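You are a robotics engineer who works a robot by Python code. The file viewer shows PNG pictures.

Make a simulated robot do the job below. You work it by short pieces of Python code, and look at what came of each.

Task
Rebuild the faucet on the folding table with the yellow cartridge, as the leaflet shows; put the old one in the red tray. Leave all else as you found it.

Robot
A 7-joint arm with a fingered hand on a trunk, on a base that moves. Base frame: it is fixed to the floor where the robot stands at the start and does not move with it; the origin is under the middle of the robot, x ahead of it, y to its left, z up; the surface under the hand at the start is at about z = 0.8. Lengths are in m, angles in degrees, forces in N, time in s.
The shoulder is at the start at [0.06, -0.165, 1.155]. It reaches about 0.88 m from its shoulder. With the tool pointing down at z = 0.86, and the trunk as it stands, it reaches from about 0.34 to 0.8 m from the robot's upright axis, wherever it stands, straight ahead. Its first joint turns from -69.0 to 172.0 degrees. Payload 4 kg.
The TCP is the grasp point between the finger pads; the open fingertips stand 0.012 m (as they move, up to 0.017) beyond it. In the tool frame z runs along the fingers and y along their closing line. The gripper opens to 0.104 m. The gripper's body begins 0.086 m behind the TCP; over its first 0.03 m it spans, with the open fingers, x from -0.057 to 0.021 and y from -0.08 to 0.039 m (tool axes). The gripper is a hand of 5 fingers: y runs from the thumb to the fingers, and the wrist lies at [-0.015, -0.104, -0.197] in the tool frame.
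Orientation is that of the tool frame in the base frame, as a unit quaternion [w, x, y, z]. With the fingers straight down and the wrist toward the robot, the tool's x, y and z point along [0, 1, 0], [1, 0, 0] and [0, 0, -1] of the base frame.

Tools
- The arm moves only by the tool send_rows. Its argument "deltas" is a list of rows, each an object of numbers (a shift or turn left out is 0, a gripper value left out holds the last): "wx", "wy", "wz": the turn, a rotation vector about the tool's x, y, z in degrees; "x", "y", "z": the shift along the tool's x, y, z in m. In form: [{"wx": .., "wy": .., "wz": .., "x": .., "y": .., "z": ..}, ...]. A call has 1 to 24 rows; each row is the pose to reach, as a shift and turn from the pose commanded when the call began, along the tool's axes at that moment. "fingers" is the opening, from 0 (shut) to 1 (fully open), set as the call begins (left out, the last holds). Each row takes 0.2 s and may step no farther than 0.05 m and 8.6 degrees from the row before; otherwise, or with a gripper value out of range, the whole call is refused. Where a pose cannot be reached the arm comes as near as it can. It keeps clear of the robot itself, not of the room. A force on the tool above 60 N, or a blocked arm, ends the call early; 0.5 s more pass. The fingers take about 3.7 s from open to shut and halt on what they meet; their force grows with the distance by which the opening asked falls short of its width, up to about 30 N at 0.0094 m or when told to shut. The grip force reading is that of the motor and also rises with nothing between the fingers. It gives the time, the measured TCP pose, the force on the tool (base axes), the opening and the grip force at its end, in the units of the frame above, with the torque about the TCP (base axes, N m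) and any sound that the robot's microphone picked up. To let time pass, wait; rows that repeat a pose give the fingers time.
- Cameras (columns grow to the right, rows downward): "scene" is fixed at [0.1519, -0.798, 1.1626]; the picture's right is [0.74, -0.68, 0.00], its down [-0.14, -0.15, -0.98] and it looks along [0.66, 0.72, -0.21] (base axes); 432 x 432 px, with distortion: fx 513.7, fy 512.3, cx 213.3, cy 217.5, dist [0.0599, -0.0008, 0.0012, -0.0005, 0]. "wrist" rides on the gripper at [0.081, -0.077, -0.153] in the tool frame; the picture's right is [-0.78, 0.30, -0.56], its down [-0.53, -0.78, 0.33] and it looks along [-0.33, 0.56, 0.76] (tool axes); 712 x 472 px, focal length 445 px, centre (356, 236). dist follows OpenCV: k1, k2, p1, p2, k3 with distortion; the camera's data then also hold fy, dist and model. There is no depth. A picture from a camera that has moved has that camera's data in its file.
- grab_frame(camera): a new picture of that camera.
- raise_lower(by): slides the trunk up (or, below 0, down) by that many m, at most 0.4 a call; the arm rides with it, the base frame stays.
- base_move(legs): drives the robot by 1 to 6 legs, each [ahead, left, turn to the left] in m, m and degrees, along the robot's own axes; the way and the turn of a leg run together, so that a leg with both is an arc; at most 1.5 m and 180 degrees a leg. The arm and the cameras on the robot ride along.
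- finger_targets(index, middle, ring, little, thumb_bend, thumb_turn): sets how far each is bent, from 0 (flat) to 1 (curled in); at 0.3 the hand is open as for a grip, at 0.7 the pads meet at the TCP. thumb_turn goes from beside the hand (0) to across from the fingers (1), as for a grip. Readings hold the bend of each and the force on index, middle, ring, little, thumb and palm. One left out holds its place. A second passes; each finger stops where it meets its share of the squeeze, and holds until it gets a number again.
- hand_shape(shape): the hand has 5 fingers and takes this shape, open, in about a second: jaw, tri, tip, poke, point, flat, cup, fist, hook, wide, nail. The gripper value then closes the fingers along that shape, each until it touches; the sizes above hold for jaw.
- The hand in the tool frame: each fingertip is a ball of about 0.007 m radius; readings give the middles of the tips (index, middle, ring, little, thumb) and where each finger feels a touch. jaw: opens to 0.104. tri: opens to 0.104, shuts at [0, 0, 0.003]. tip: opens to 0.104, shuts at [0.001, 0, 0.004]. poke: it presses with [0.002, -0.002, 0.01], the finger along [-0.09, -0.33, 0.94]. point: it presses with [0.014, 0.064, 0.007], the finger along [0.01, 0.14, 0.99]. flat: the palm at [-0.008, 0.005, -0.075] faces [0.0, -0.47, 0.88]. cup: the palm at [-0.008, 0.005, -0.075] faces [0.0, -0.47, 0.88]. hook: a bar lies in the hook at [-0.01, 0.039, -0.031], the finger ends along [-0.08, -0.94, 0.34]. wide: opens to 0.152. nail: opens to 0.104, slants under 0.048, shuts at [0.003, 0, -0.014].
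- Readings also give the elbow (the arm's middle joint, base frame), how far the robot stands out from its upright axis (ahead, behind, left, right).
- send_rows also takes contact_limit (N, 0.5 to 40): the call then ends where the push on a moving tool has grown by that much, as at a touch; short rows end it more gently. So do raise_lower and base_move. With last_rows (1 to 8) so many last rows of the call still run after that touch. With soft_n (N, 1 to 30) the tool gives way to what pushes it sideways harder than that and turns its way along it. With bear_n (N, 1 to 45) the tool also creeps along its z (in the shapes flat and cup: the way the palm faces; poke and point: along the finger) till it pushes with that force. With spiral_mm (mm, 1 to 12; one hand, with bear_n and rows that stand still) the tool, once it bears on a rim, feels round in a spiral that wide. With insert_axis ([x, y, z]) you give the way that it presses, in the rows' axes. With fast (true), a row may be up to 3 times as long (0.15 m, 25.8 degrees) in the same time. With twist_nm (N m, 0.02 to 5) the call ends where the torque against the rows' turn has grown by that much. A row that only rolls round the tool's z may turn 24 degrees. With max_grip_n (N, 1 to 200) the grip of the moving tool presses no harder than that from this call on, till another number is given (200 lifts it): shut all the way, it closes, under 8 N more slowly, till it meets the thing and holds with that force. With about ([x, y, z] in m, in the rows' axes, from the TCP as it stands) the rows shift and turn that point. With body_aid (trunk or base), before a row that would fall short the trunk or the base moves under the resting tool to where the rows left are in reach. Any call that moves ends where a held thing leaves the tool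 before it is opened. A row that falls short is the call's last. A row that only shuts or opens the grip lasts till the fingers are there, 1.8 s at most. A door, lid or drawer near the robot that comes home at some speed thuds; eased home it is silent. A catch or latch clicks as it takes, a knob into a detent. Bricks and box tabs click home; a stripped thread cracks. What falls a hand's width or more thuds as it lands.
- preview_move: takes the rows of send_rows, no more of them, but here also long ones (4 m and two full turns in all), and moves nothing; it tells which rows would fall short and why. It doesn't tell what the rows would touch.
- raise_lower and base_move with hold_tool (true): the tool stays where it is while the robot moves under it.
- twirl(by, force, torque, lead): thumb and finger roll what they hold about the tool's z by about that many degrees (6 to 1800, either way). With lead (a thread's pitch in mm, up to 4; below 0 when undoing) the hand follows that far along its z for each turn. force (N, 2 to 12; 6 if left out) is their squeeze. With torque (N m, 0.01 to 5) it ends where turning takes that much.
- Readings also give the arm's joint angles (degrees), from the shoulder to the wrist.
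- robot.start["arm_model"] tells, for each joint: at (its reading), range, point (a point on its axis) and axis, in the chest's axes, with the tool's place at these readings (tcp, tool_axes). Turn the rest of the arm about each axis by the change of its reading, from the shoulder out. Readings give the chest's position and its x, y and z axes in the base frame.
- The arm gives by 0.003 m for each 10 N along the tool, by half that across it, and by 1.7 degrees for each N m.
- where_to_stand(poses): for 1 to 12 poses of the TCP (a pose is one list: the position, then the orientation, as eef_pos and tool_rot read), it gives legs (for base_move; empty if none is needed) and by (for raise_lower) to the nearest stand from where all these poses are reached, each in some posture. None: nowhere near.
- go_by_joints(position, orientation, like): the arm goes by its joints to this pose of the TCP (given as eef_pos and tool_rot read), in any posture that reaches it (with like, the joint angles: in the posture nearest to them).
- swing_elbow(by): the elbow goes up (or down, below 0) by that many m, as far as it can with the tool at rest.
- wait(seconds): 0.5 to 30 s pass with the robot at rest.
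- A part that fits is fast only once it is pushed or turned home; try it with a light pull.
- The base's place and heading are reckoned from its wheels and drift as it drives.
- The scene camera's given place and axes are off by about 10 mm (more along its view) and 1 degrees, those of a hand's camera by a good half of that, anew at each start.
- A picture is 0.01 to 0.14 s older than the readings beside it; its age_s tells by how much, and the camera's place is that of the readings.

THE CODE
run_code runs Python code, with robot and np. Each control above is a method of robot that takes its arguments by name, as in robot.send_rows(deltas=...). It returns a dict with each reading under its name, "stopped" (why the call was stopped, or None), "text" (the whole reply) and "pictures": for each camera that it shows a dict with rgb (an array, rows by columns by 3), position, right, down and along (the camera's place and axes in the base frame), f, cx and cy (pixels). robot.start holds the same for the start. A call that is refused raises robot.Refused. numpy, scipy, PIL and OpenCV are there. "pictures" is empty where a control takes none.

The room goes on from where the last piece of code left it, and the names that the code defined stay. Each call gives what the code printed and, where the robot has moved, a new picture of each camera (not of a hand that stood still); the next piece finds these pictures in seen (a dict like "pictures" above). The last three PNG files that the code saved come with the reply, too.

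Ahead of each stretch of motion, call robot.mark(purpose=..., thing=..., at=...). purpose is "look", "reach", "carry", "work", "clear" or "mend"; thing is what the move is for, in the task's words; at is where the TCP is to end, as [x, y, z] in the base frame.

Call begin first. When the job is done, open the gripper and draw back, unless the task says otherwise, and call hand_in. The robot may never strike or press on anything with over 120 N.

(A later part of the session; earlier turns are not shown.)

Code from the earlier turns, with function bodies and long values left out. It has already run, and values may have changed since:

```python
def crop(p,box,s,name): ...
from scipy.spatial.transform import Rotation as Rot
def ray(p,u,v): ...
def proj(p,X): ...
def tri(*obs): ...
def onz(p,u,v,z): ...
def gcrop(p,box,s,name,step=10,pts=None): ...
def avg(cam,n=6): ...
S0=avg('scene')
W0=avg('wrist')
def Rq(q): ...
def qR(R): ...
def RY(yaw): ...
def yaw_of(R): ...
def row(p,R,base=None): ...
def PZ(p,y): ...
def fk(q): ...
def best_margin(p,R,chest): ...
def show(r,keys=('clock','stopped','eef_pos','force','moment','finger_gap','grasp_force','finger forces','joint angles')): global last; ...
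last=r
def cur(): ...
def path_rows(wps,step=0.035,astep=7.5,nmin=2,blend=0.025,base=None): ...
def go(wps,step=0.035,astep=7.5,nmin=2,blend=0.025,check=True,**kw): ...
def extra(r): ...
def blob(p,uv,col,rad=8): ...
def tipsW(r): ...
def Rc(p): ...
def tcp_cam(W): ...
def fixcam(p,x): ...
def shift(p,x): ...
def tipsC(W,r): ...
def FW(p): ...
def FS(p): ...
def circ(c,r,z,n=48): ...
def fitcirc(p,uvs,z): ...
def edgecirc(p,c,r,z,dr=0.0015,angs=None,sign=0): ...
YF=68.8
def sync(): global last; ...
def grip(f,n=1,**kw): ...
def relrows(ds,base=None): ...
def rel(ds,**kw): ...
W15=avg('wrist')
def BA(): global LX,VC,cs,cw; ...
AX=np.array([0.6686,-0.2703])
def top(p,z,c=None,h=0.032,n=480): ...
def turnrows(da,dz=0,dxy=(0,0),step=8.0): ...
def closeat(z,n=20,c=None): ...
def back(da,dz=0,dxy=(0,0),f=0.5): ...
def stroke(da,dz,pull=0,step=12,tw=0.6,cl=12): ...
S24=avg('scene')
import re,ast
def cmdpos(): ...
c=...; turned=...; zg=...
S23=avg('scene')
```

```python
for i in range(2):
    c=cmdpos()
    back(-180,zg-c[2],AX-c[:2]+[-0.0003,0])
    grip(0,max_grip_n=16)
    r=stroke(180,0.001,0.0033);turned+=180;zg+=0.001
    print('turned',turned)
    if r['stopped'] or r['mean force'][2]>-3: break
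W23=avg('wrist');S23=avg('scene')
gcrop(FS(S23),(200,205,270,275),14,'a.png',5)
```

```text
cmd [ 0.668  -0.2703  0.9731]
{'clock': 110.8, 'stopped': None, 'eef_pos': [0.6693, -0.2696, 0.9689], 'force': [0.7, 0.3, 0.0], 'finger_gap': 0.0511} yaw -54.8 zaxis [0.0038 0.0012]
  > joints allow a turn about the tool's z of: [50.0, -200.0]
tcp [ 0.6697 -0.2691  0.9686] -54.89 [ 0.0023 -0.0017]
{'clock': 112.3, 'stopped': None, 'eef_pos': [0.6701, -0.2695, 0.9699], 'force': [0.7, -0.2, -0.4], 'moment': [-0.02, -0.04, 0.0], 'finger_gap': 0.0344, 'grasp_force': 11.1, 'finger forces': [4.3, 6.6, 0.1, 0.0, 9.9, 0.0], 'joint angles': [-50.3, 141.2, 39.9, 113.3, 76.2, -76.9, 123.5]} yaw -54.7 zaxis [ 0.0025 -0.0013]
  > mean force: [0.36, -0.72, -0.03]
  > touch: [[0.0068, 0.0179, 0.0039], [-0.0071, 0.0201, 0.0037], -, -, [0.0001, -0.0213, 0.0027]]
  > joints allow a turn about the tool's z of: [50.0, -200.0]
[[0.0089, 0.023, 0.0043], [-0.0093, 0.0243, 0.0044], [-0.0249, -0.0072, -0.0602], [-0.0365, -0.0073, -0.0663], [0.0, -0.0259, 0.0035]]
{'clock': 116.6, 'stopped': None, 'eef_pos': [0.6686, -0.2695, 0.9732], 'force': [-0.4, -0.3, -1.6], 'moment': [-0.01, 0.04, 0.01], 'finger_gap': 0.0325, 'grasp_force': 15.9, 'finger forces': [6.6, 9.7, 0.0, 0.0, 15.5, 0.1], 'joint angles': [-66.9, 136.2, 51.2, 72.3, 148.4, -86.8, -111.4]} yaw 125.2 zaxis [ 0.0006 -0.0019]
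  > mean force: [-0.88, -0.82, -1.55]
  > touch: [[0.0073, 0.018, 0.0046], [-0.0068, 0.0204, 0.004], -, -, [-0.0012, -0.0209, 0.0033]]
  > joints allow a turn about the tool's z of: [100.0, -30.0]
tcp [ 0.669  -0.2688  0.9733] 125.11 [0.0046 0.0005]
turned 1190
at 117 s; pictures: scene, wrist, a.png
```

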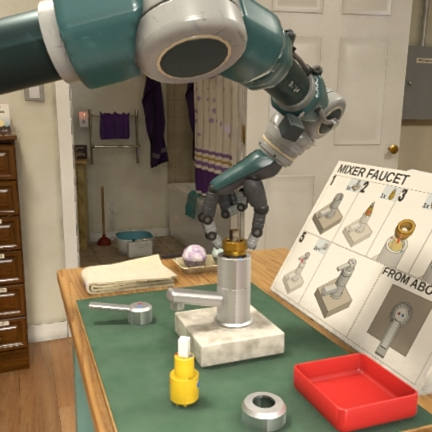

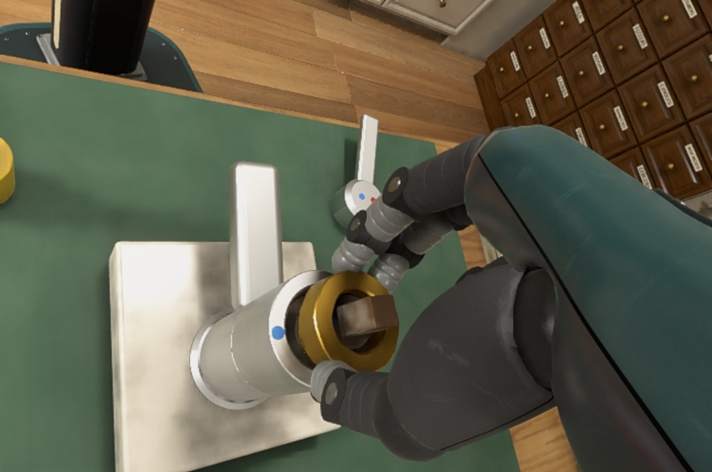

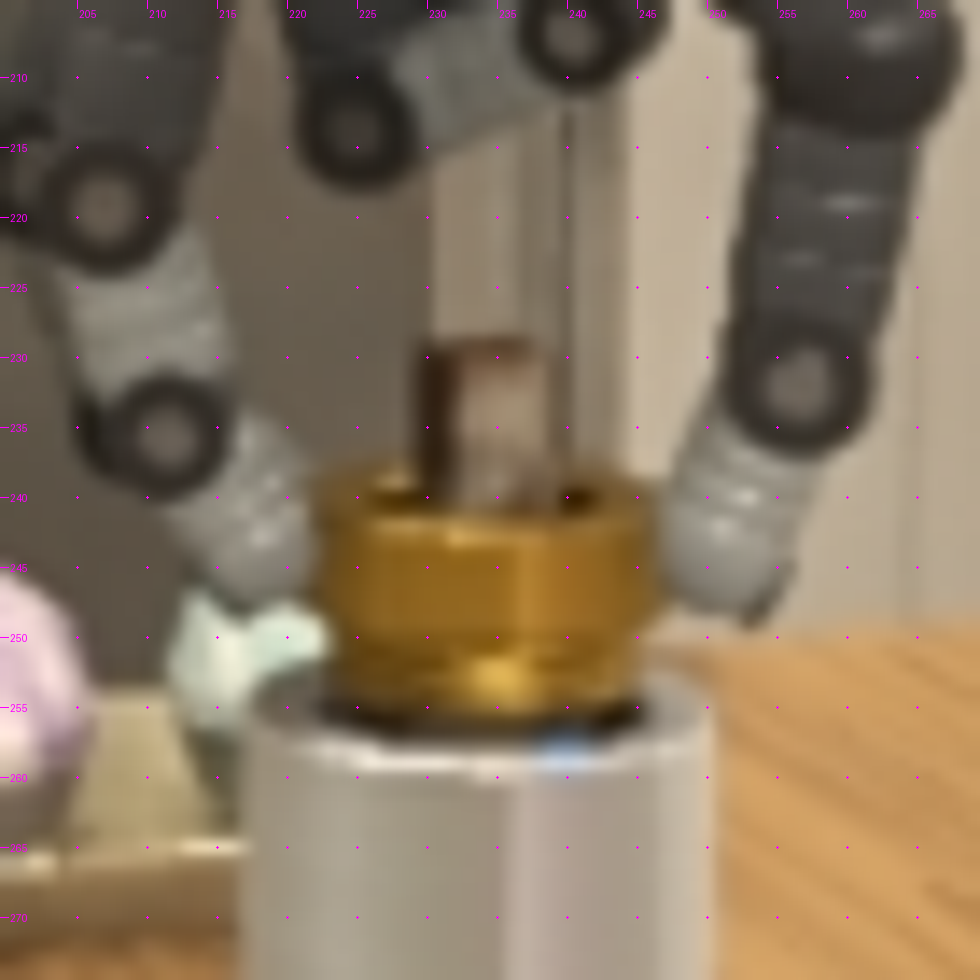

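```python
pNf=np.array(last['eef_pos']);W_nutfree=W23
SN=np.array([0.473,-0.418])
robot.mark(purpose='carry',thing='brass ring',at=[*SN,0.833])
r=rel([(0,0,0.004*i) for i in range(1,6)],contact_limit=6);sync()
W24=avg('wrist');S24=avg('scene')
gcrop(FS(S24),(200,195,270,265),14,'a.png',5)
```

```text
{'clock': 118.0, 'stopped': None, 'eef_pos': [0.6693, -0.2695, 0.9939], 'force': [0.4, 0.1, -0.6], 'moment': [-0.01, 0.01, 0.0], 'finger_gap': 0.0325, 'grasp_force': 15.7, 'finger forces': [7.7, 8.3, 0.1, 0.0, 14.7, 0.0], 'joint angles': [-65.2, 136.4, 51.7, 71.6, 148.9, -88.9, -110.4]} yaw 125.2 zaxis [-0.0013 -0.0025]
  > touch: [[0.0057, 0.0179, 0.0039], [-0.0084, 0.0195, 0.0046], -, -, [0.0002, -0.0215, 0.0028]]
  > joints allow a turn about the tool's z of: [100.0, -30.0]
tcp [ 0.6704 -0.2686  0.9933] 125.17 [ 0.0031 -0.0009]
at 118 s; pictures: scene, wrist, a.png
```

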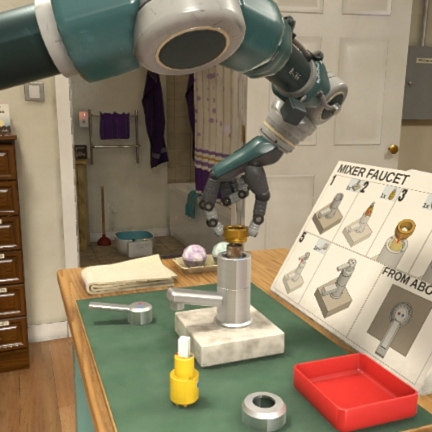

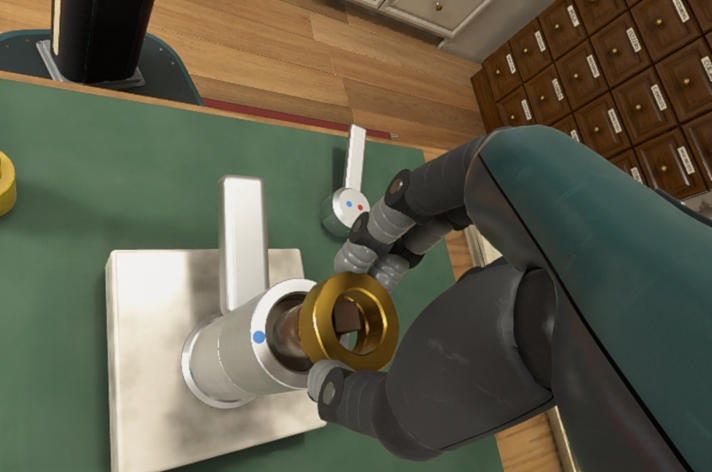

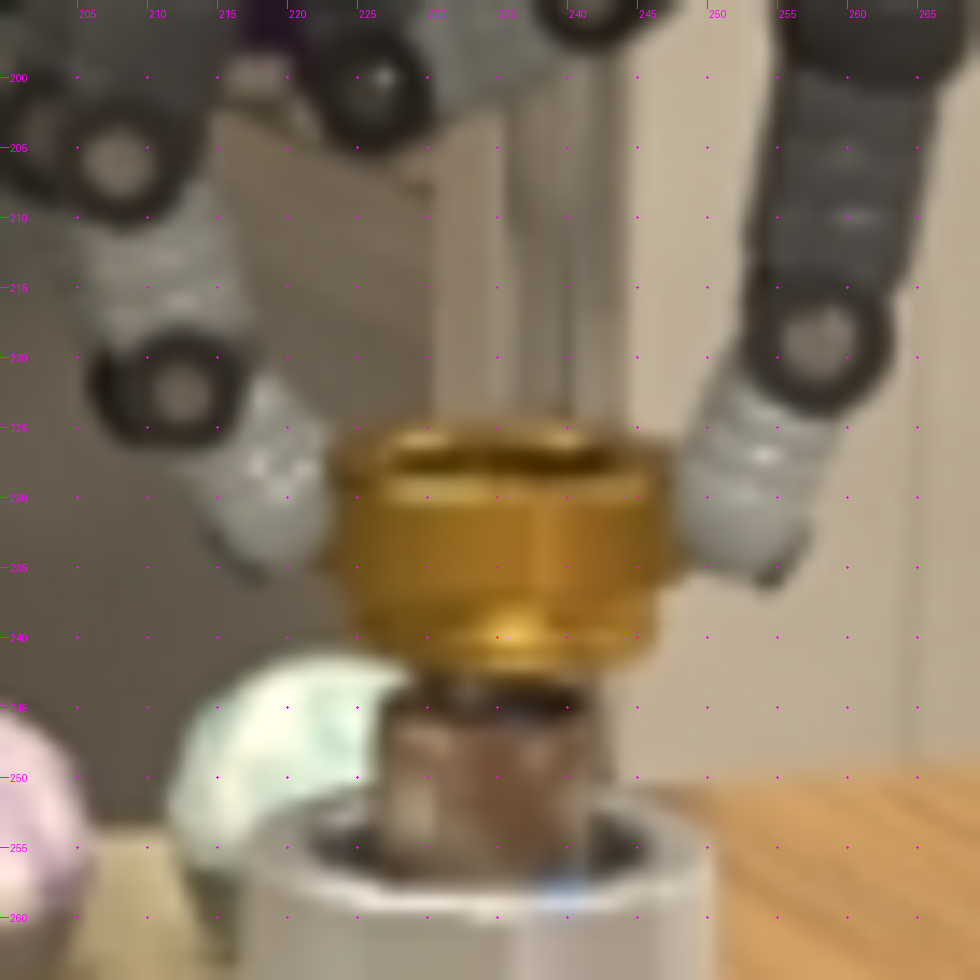

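```python
p,R=cur()
SN=np.array([0.462,-0.428]);YNs=25
print([onz(FW(W0),*uv,0.8145) for uv in[(263,467),(390,305)]])
robot.mark(purpose='carry',thing='brass ring',at=[*SN,0.832])
go([((p[0],p[1],1.04),118),((*SN,0.96),YNs+15),((*SN,0.842),YNs)],step=0.035,blend=0.02,astep=8)
sync()
W25=avg('wrist')
r=rel([(0,0,-0.002*i) for i in range(1,10)],contact_limit=2.5)
pNs,RNs=sync();print(r['elbow'])
```

```text
[array([ 0.3743, -0.4418,  0.8145]), array([ 0.6114, -0.5324,  0.8145])]
{'clock': 121.8, 'stopped': None, 'eef_pos': [0.4568, -0.4294, 0.8439], 'force': [0.2, 1.1, -1.6], 'moment': [0.02, 0.01, -0.01], 'finger_gap': 0.0326, 'grasp_force': 15.7, 'finger forces': [7.7, 8.2, 0.0, 0.0, 14.7, 0.0], 'joint angles': [-39.5, 44.1, 45.9, 123.6, 76.3, -72.4, -28.0]} yaw 25.2 zaxis [-0.0051  0.0032]
  > touch: [[0.0061, 0.0177, 0.0042], [-0.0078, 0.0209, 0.003], -, -, [0.0002, -0.0213, 0.0026]]
  > joints allow a turn about the tool's z of: [90.0, -180.0]
tcp [ 0.4579 -0.4283  0.8431] 25.04 [-0.0052  0.0021]
{'clock': 123.8, 'stopped': "stopped in row 8: the force on the tool changed by as much as was asked; the commanded pose now lies on the row's line, as far along as the tool got", 'eef_pos': [0.4587, -0.4284, 0.8326], 'force': [-0.2, -0.8, -0.8], 'moment': [-0.02, -0.01, 0.02], 'finger_gap': 0.0329, 'grasp_force': 16.3, 'finger forces': [7.7, 8.7, 0.1, 0.0, 15.6, 0.0], 'joint angles': [-39.3, 43.4, 44.0, 122.9, 74.9, -70.8, -29.1]} yaw 25.1 zaxis [-0.0011 -0.0017]
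  > touch: [[0.0058, 0.0184, 0.0036], [-0.0078, 0.0191, 0.0037], -, -, [0.0003, -0.0211, 0.0025]]
  > joints allow a turn about the tool's z of: [100.0, -180.0]
  > stopped in row 8: the force on the tool changed by as much as was asked; the commanded pose now lies on the row's line, as far along as the tool got
tcp [ 0.4583 -0.428   0.8307] 25.07 [ 0.0006 -0.0022]
[0.0595, -0.4492, 0.9626]
at 124 s; pictures: scene, wrist
```

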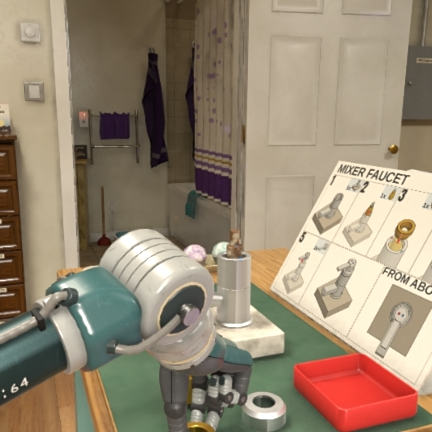

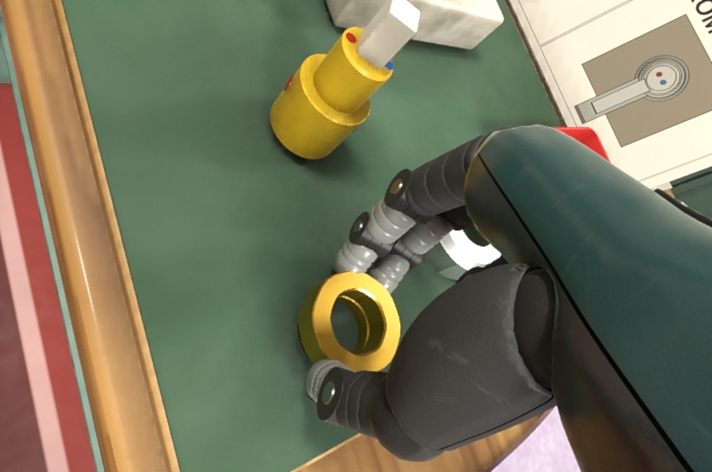

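```python
W26=avg('wrist');S26=avg('scene')
robot.mark(purpose='clear',thing='brass ring',at=[*pNs[:2],0.90])
r=grip(0.48)
W27=avg('wrist');sync()
robot.mark(purpose='reach',thing='old cartridge',at=[*AX,0.980])
YK=YF-90
c=cmdpos();last['eef_pos']=list(c)
go([((*c[:2],0.94),YNs),((0.56,-0.35,1.03),5),((*AX,1.035),YK),((*AX,1.012),YK)],step=0.035,blend=0.02)
sync();cmdpos()
W28=avg('wrist');S28=avg('scene');r28=last
pts=np.vstack([circ(AX,0.025,0.9535),circ(AX,0.0185,0.9535),circ(AX,0.0115,0.9665)])
gcrop(FW(W28),(220,270,380,420),7,'b.png',10,pts=np.vstack([proj(FW(W28),pts)]))
gcrop(FS(S28),(200,205,270,275),14,'a.png',5,pts=proj(FS(S28),pts))
```

```text
{'clock': 126.0, 'stopped': None, 'eef_pos': [0.4607, -0.43, 0.8312], 'force': [-0.5, -0.5, 0.5], 'moment': [0.0, 0.02, -0.01], 'finger_gap': 0.0505, 'grasp_force': 0.1, 'finger forces': [0.1, 0.0, 0.0, 0.1, 0.0, 0.1], 'joint angles': [-39.1, 43.5, 43.9, 122.6, 75.0, -70.7, -29.3]} yaw 25.1 zaxis [-0.0011 -0.0017]
  > mean force: [-0.14, 0.27, 0.07]
  > joints allow a turn about the tool's z of: [100.0, -180.0]
[[0.008, 0.0327, 0.0039], [-0.0078, 0.0318, 0.0045], [-0.0255, -0.0078, -0.0557], [-0.0371, -0.0091, -0.0621], [-0.0001, -0.0328, 0.0039]]
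tcp [ 0.4609 -0.4298  0.8304] 25.09 [-0.0001 -0.0017]
cmd [ 0.46   -0.4298  0.8323]
{'clock': 129.3, 'stopped': None, 'eef_pos': [0.6678, -0.2726, 1.0104], 'force': [1.2, 0.0, 0.2], 'moment': [0.02, 0.02, 0.02], 'finger_gap': 0.0501, 'grasp_force': 0.0, 'finger forces': [0.0, 0.0, 0.0, 0.0, 0.0, 0.0], 'joint angles': [-45.5, 126.0, 44.4, 118.8, 69.7, -66.4, 87.2]} yaw -21.5 zaxis [-0.0044 -0.0006]
  > joints allow a turn about the tool's z of: [100.0, -180.0]
tcp [ 0.6679 -0.2721  1.0088] -21.52 [-0.0047 -0.0027]
cmd [ 0.6693 -0.2711  1.0119]
at 129 s; pictures: scene, wrist, b.png, a.png
```

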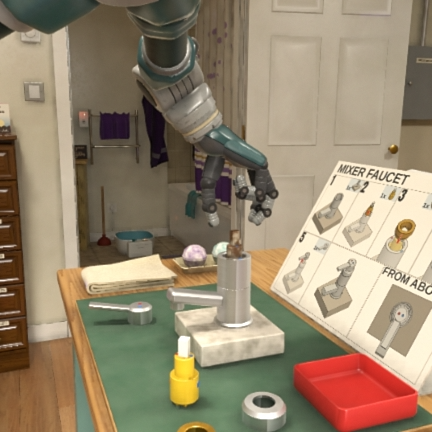

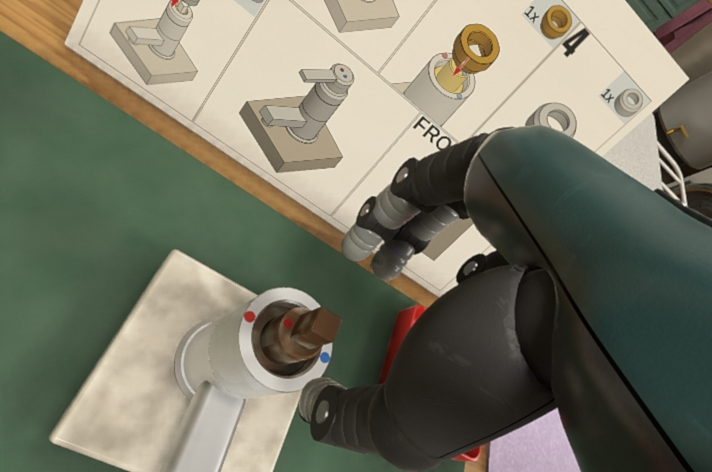

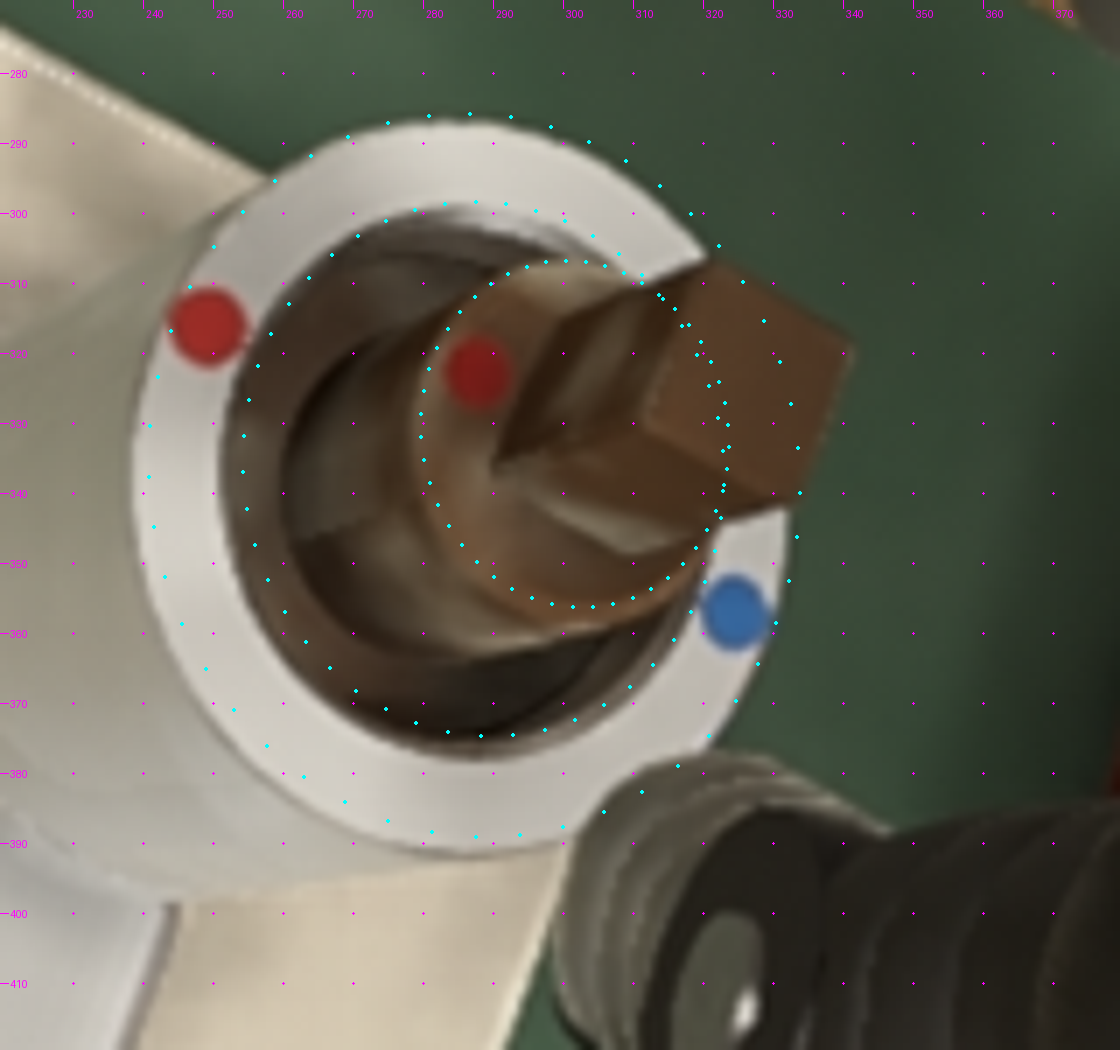

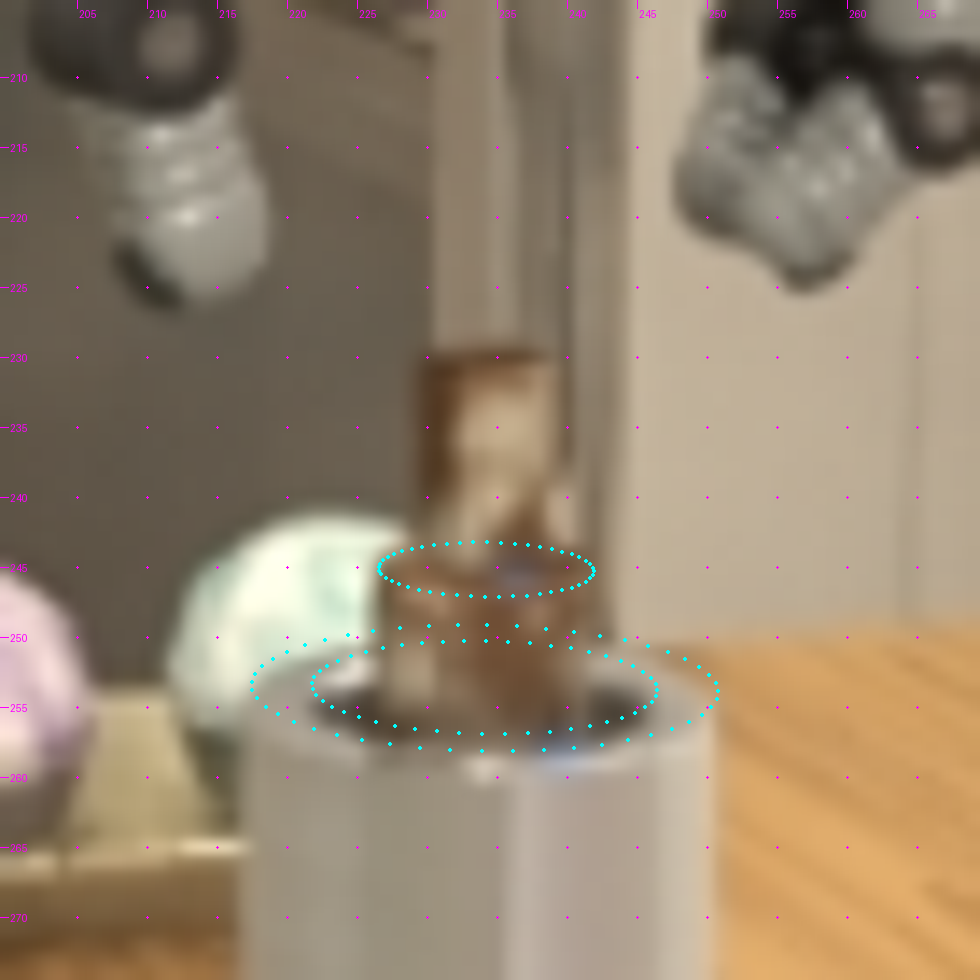

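```python
def ptips(d):
    t=robot.preview_move(deltas=[d])['text'];i=t.index('fingertips at');t=t[i:];return np.array(ast.literal_eval(t[t.index('[['):t.index(']]')+2]))
def cmdpose(pr=False):
    T0=ptips({});ex=(ptips({'x':2.0})-T0).mean(0)/2;ez=(ptips({'z':-2.0})-T0).mean(0)/-2
    R=Rot.from_matrix(np.array([ex,np.cross(ez,ex),ez]).T)
    a=(T0+ptips({'wz':180})).mean(0)/2;b=(T0+ptips({'wx':180})).mean(0)/2
    z=R.as_matrix()[:,2];p=a+z*((b-a)@z)
    if pr: print('cmd',p.round(4),round(yaw_of(R),2),z[:2].round(4))
    return [p,R]
cmdpose(True)
def go(wps,step=0.035,astep=7.5,nmin=2,blend=0.02,hold=0,**kw):
    rows=path_rows(wps,step,astep,nmin,blend,base=cmdpose());rows+=[rows[-1]]*hold
    assert len(rows)<=24,len(rows)
    t=robot.preview_move(deltas=rows)['text']
    if not t.startswith('every row'): print('PREVIEW',t); raise RuntimeError('short')
    r=robot.send_rows(deltas=rows,**kw);show(r);extra(r);return r
def rel(ds,**kw):
    r=robot.send_rows(deltas=relrows(ds,cmdpose()),**kw);show(r);extra(r);return r
for z in (0.951,0.952,0.953):
    print(z,edgecirc(FW(W28),AX+[-0.0005,0.0005],0.019,z,0.0015,sign=1,angs=range(0,220,10))[0],onz(FW(W28),249.2,316.3,z),onz(FW(W28),324.4,357,z))
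print(tri((FW(W28),249.2,316.3),(FW(W15),270.7,303)),tri((FW(W28),324.4,357),(FW(W24),*blob(W24,(259,337),'b',10)),(FW(W23),*blob(W23,(278,333),'b',10))))
```

```text
Traceback (most recent call last):
  File "code40", line 11, in <module>
    cmdpose(True)
    ~~~~~~~^^^^^^
  File "code40", line 5, in cmdpose
    T0=ptips({});ex=(ptips({'x':2.0})-T0).mean(0)/2;ez=(ptips({'z':-2.0})-T0).mean(0)/-2
                     ~~~~~^^^^^^^^^^^
  File "code40", line 3, in ptips
    t=robot.preview_move(deltas=[d])['text'];i=t.index('fingertips at');t=t[i:];return np.array(ast.literal_eval(t[t.index('[['):t.index(']]')+2]))
      ~~~~~~~~~~~~~~~~~~^^^^^^^^^^^^
Refused: 2.0 is not a number from -1.5 to 1.5
at 129 s; pictures: scene, wrist
```

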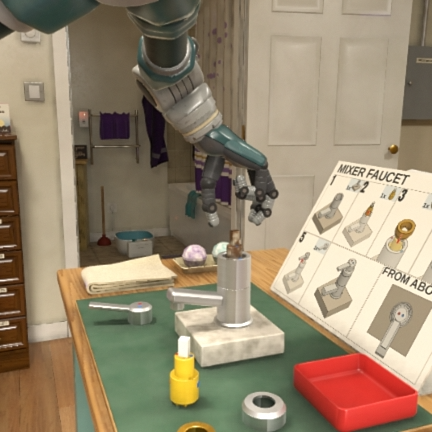

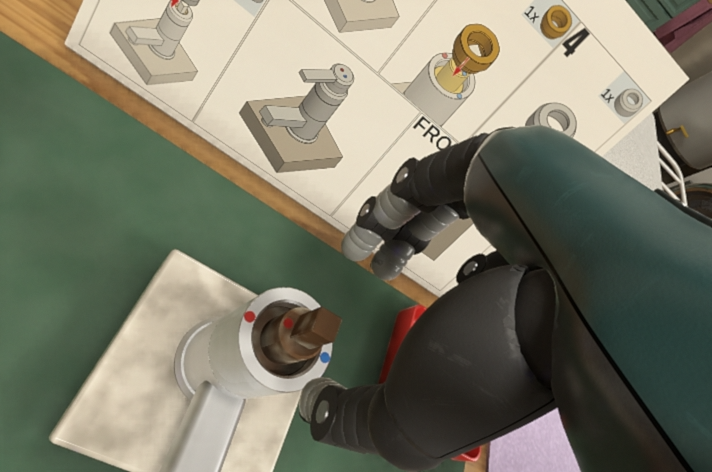

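```python
import time
def cmdpose(pr=False):
    T0=ptips({});ex=(ptips({'x':0.6})-T0).mean(0)/0.6;ez=(ptips({'z':-0.6})-T0).mean(0)/-0.6
    R=Rot.from_matrix(np.array([ex,np.cross(ez,ex),ez]).T)
    p=(T0-R.apply(np.array(last['fingertips'])))[[0,1,4]].mean(0)
    a=(T0+ptips({'wz':180})).mean(0)/2
    z=R.as_matrix()[:,2];p=a+z*((p-a)@z)
    if pr: print('cmd',p.round(4),round(yaw_of(R),2),z[:2].round(4))
    return [p,R]
t0=time.time();cmdpose(True);print(time.time()-t0)
def go(wps,step=0.035,astep=7.5,nmin=2,blend=0.02,hold=0,**kw):
    rows=path_rows(wps,step,astep,nmin,blend,base=cmdpose());rows+=[rows[-1]]*hold
    assert len(rows)<=24,len(rows)
    t=robot.preview_move(deltas=rows)['text']
    if not t.startswith('every row'): print('PREVIEW',t); raise RuntimeError('short')
    r=robot.send_rows(deltas=rows,**kw);show(r);extra(r);return r
for z in (0.951,0.952,0.953):
    print(z,edgecirc(FW(W28),AX+[-0.0005,0.0005],0.019,z,0.0015,sign=1,angs=range(0,220,10))[0],onz(FW(W28),249.2,316.3,z),onz(FW(W28),324.4,357,z))
print(tri((FW(W28),249.2,316.3),(FW(W15),270.7,303)),tri((FW(W28),324.4,357),(FW(W24),*blob(W24,(259,337),'b',10)),(FW(W23),*blob(W23,(278,333),'b',10))))
```

```text
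cmd [ 0.6692 -0.271   1.0118] -21.4 [-0.0013 -0.0006]
1.0971810817718506
0.951 (array([ 0.6678, -0.27  ]), np.float64(0.0189), np.float64(0.001)) [ 0.6762 -0.2496  0.951 ] [ 0.6599 -0.2913  0.951 ]
0.952 (array([ 0.6678, -0.2696]), np.float64(0.0189), np.float64(0.001)) [ 0.6759 -0.2492  0.952 ] [ 0.6598 -0.2907  0.952 ]
0.953 (array([ 0.6677, -0.2694]), np.float64(0.019), np.float64(0.001)) [ 0.6757 -0.2489  0.953 ] [ 0.6596 -0.2902  0.953 ]
(array([ 0.6754, -0.2482,  0.956 ]), [0.0006, 0.0006]) (array([ 0.6604, -0.2908,  0.9518]), [0.0006, 0.0005, 0.0004])
at 129 s; pictures: scene, wrist
```

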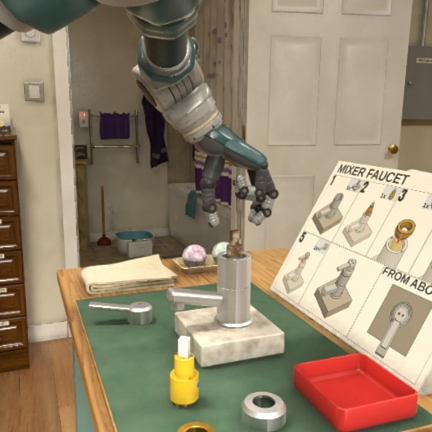

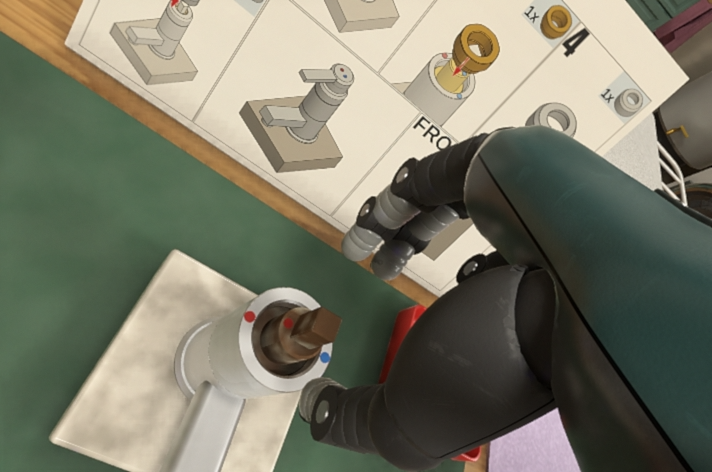

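```python
AX=np.array([0.6681,-0.2700])
robot.mark(purpose='reach',thing='old cartridge',at=[*AX,0.981])
go([((*AX,0.981),YK)],step=0.012,fingers=0.28)
sync();W29=avg('wrist')
r=grip(0,max_grip_n=18)
pO,RO=sync();W30=avg('wrist');S30=avg('scene');r30=last
gcrop(FW(W30),(260,220,440,400),6,'b.png',10)
gcrop(FS(S30),(200,205,270,275),14,'a.png',5)
```

```text
{'clock': 131.0, 'stopped': None, 'eef_pos': [0.6673, -0.2684, 0.9819], 'force': [-0.4, -0.4, -0.3], 'moment': [0.0, 0.0, 0.03], 'finger_gap': 0.0283, 'grasp_force': 0.1, 'finger forces': [0.0, 0.1, 0.1, 0.1, 0.1, 0.1], 'joint angles': [-48.8, 126.7, 42.9, 119.5, 65.3, -64.4, 91.1]} yaw -21.4 zaxis [-0.0033 -0.0023]
  > joints allow a turn about the tool's z of: [90.0, -180.0]
tcp [ 0.6685 -0.2682  0.9807] -21.39 [-0.0044 -0.004 ]
{'clock': 132.7, 'stopped': None, 'eef_pos': [0.6675, -0.2679, 0.9816], 'force': [-0.6, 3.0, -0.3], 'moment': [-0.02, -0.04, 0.1], 'finger_gap': 0.0058, 'grasp_force': 17.7, 'finger forces': [5.9, 11.3, 0.0, 0.1, 14.1, 0.0], 'joint angles': [-48.8, 126.3, 42.9, 119.6, 65.0, -64.0, 91.0]} yaw -21.1 zaxis [0.0005 0.0028]
  > mean force: [-0.12, 0.4, -0.07]
  > touch: [[0.0033, 0.0041, 0.0018], [-0.009, 0.0081, 0.0036], -, -, [-0.0008, -0.0027, 0.0021]]
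  > joints allow a turn about the tool's z of: [90.0, -180.0]
[[0.0079, 0.0044, 0.0017], [-0.0094, 0.0119, 0.0036], [-0.0255, -0.0066, -0.0603], [-0.036, -0.0066, -0.0656], [0.0005, -0.0081, 0.0023]]
tcp [ 0.6681 -0.2679  0.9795] -21.11 [0.0011 0.003 ]
at 133 s; pictures: scene, wrist, b.png, a.png
```

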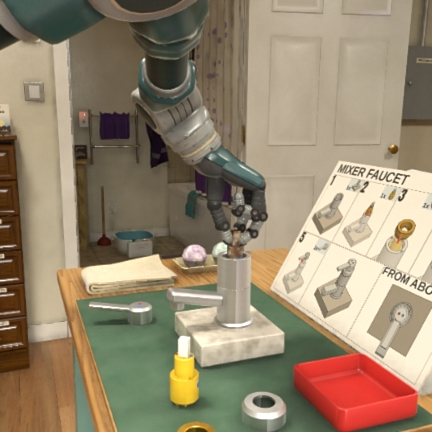

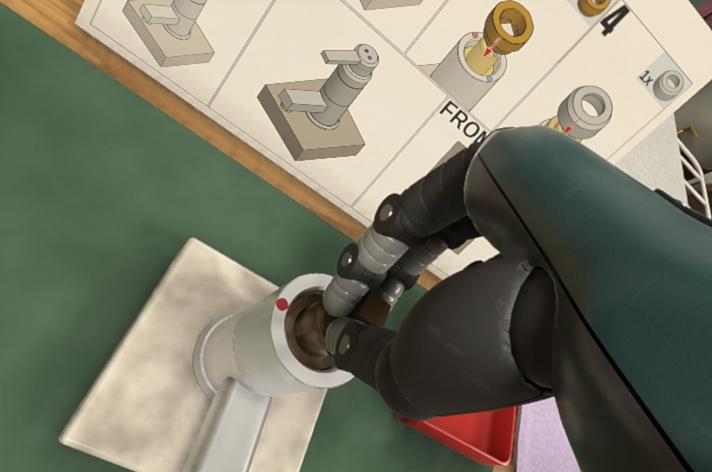

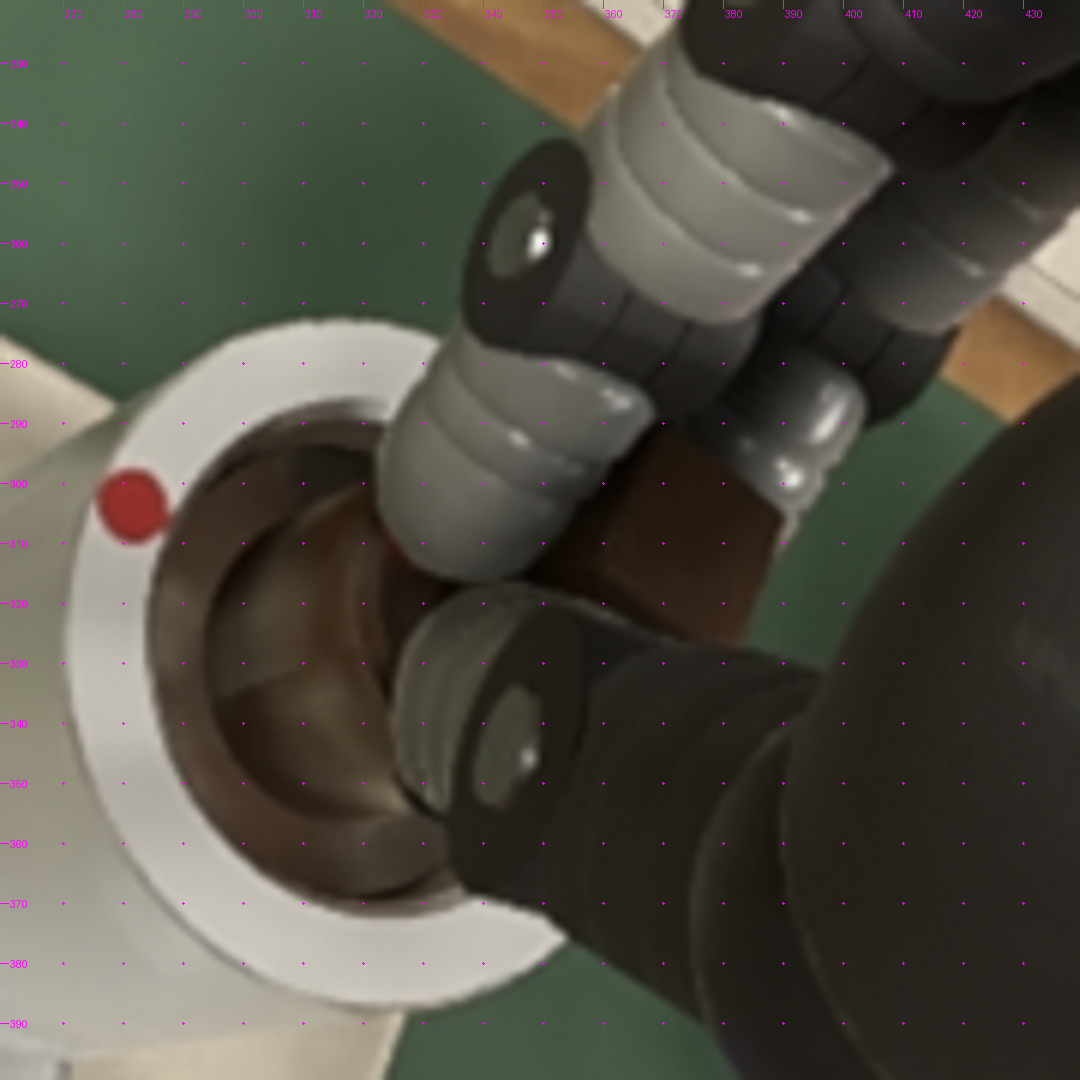

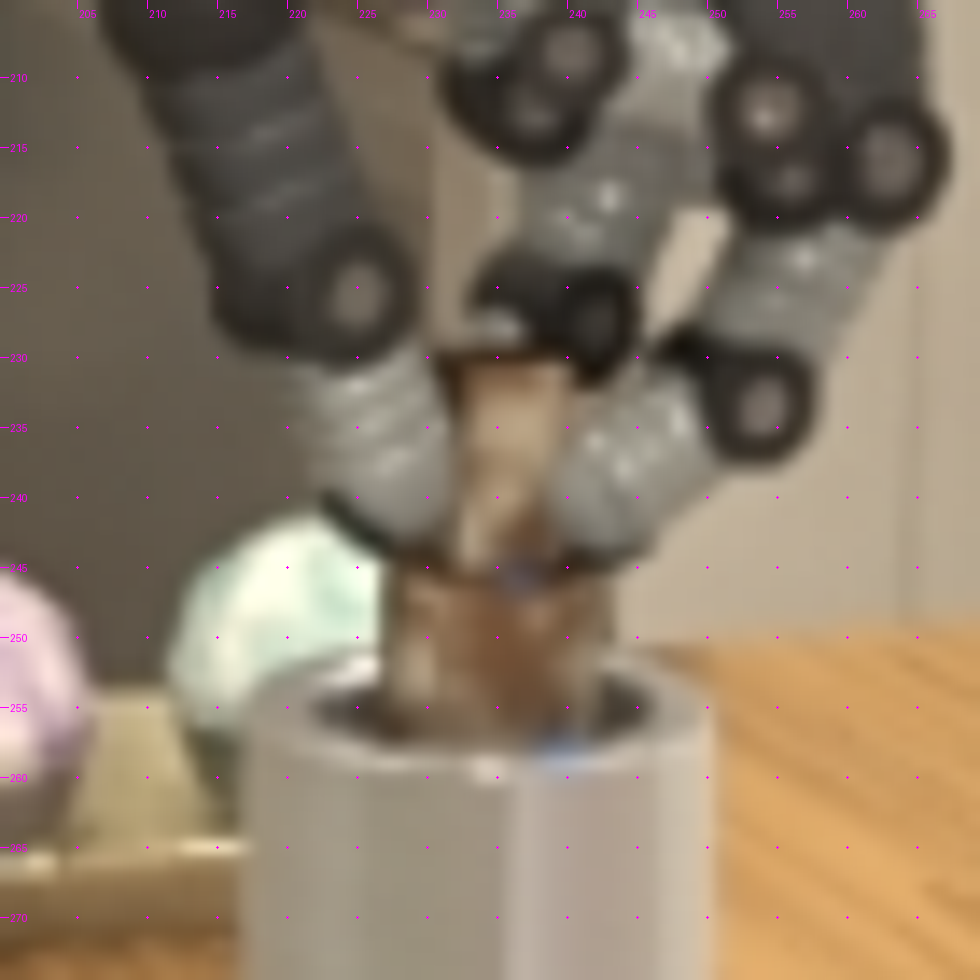

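```python
robot.mark(purpose='work',thing='old cartridge',at=[*AX,1.0])
r=rel([(0,0,0.003*i) for i in range(1,8)],contact_limit=12);sync();print(r['fingertips'])
W31=avg('wrist');S31=avg('scene')
gcrop(FW(W31),(260,220,440,400),6,'b.png',10)
gcrop(FS(S31),(200,195,270,265),14,'a.png',5)
```

```text
{'clock': 134.6, 'stopped': None, 'eef_pos': [0.6676, -0.2703, 1.0018], 'force': [-0.5, 0.1, -0.1], 'moment': [0.03, -0.01, -0.02], 'finger_gap': 0.0057, 'grasp_force': 17.9, 'finger forces': [5.9, 12.4, 0.0, 0.1, 14.8, 0.1], 'joint angles': [-46.1, 126.0, 43.5, 119.2, 68.3, -65.2, 88.5]} yaw -21.3 zaxis [0.001  0.0056]
  > touch: [[0.0039, 0.0042, 0.0037], [-0.008, 0.0067, 0.0029], -, -, [-0.0002, -0.0017, 0.0016]]
  > joints allow a turn about the tool's z of: [100.0, -180.0]
tcp [ 0.6682 -0.2706  1.0005] -21.31 [0.0019 0.0033]
[[0.0083, 0.0059, 0.0033], [-0.0093, 0.0106, 0.0032], [-0.0246, -0.0048, -0.0662], [-0.037, -0.006, -0.0702], [0.0014, -0.0075, 0.0022]]
at 135 s; pictures: scene, wrist, b.png, a.png
```

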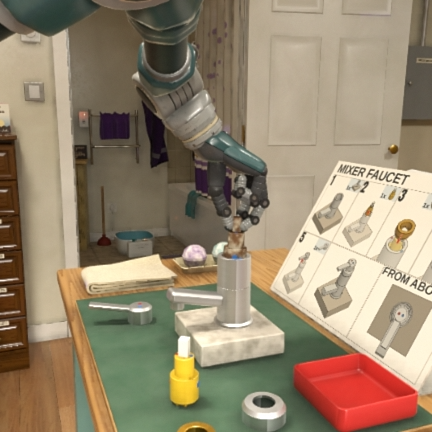

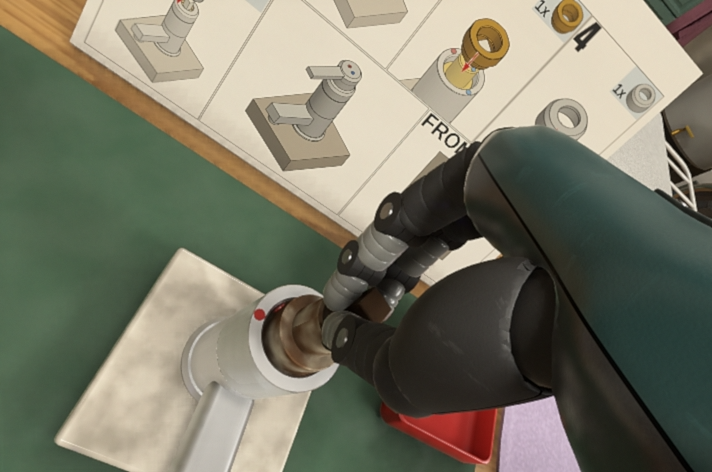

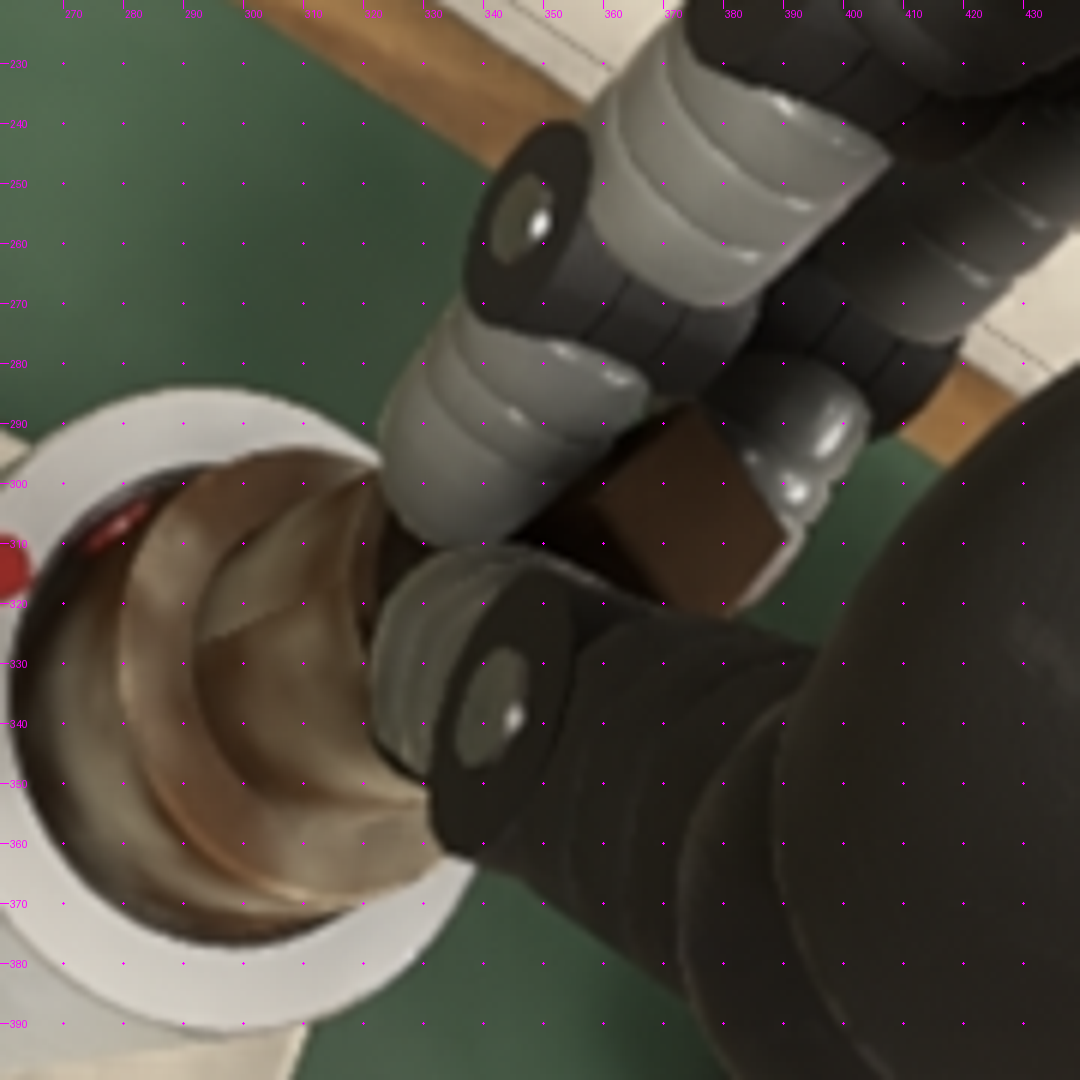

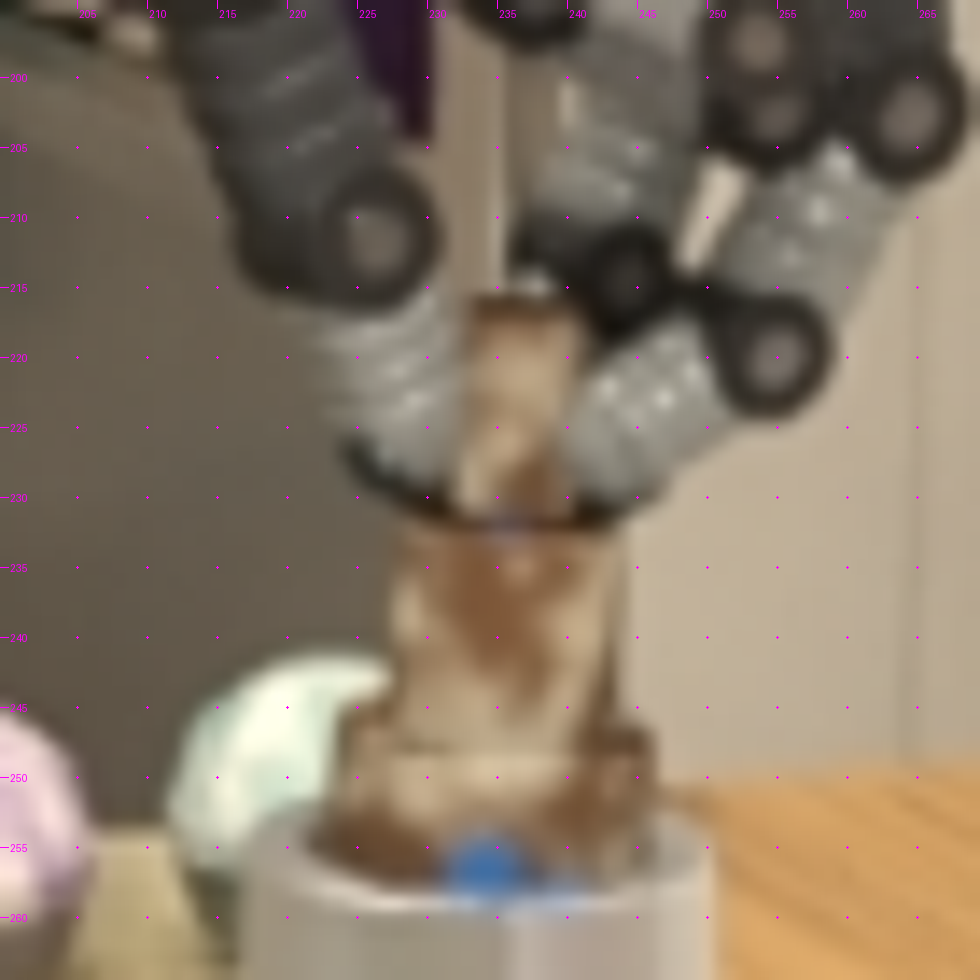

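```python
Tc=[tri((FS(S0),*s),(VC['W0'],*w))[0] for s,w in [((295,365.5),(338,241.5)),((343,409.5),(388,303)),((416.5,391.5),(424.5,258))]];print(Tc)
TR=(Tc[0]+Tc[2])[:2]/2;print(TR)
robot.mark(purpose='carry',thing='old cartridge',at=[*TR,0.887])
r=rel([(0,0,0.005*i) for i in range(1,7)],contact_limit=8)
go([((*AX,1.06),YK),((*TR,1.02),YK+10),((*TR,0.90),YK+10)],step=0.03,blend=0.02)
sync();print(last['fingertips'])
W32=avg('wrist');S32=avg('scene')
gcrop(FW(W32),(230,220,440,420),5,'b.png',10)
gcrop(FS(S32),(300,280,420,420),8,'a.png',10)
```

```text
[array([ 0.6357, -0.4178,  0.8413]), array([ 0.5993, -0.5142,  0.8401]), array([ 0.693 , -0.5503,  0.8424])]
[ 0.66435 -0.48405]
{'clock': 136.3, 'stopped': None, 'eef_pos': [0.6676, -0.2703, 1.0325], 'force': [0.0, 0.7, -0.3], 'moment': [-0.02, 0.02, -0.01], 'finger_gap': 0.0051, 'grasp_force': 18.2, 'finger forces': [5.8, 16.1, 0.1, 0.1, 17.1, 0.0], 'joint angles': [-42.9, 125.7, 45.6, 118.3, 73.0, -67.7, 84.7]} yaw -21.3 zaxis [0.001  0.0056]
  > touch: [[0.0036, 0.0044, 0.0033], [-0.0071, 0.0076, 0.0028], -, -, [0.0003, -0.0026, 0.0022]]
  > joints allow a turn about the tool's z of: [100.0, -190.0]
{'clock': 139.6, 'stopped': None, 'eef_pos': [0.6634, -0.4846, 0.8988], 'force': [-0.5, -0.5, 0.1], 'moment': [0.01, 0.0, -0.02], 'finger_gap': 0.005, 'grasp_force': 17.9, 'finger forces': [0.9, 14.2, 0.0, 0.1, 14.4, 0.0], 'joint angles': [-46.5, 99.7, 30.2, 100.6, 68.6, -41.4, 41.9]} yaw -11.4 zaxis [0.0003 0.0028]
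  > touch: [[0.0017, 0.0035, 0.0029], [-0.0081, 0.0077, 0.0031], -, -, [-0.0013, -0.0031, 0.0021]]
  > joints allow a turn about the tool's z of: [140.0, -90.0]
tcp [ 0.6651 -0.4838  0.8967] -11.51 [0.0002 0.    ]
[[0.0078, 0.0049, 0.0029], [-0.0094, 0.0119, 0.0028], [-0.0246, -0.0048, -0.0662], [-0.037, -0.006, -0.0702], [-0.0012, -0.0068, 0.002]]
at 140 s; pictures: scene, wrist, b.png, a.png
```

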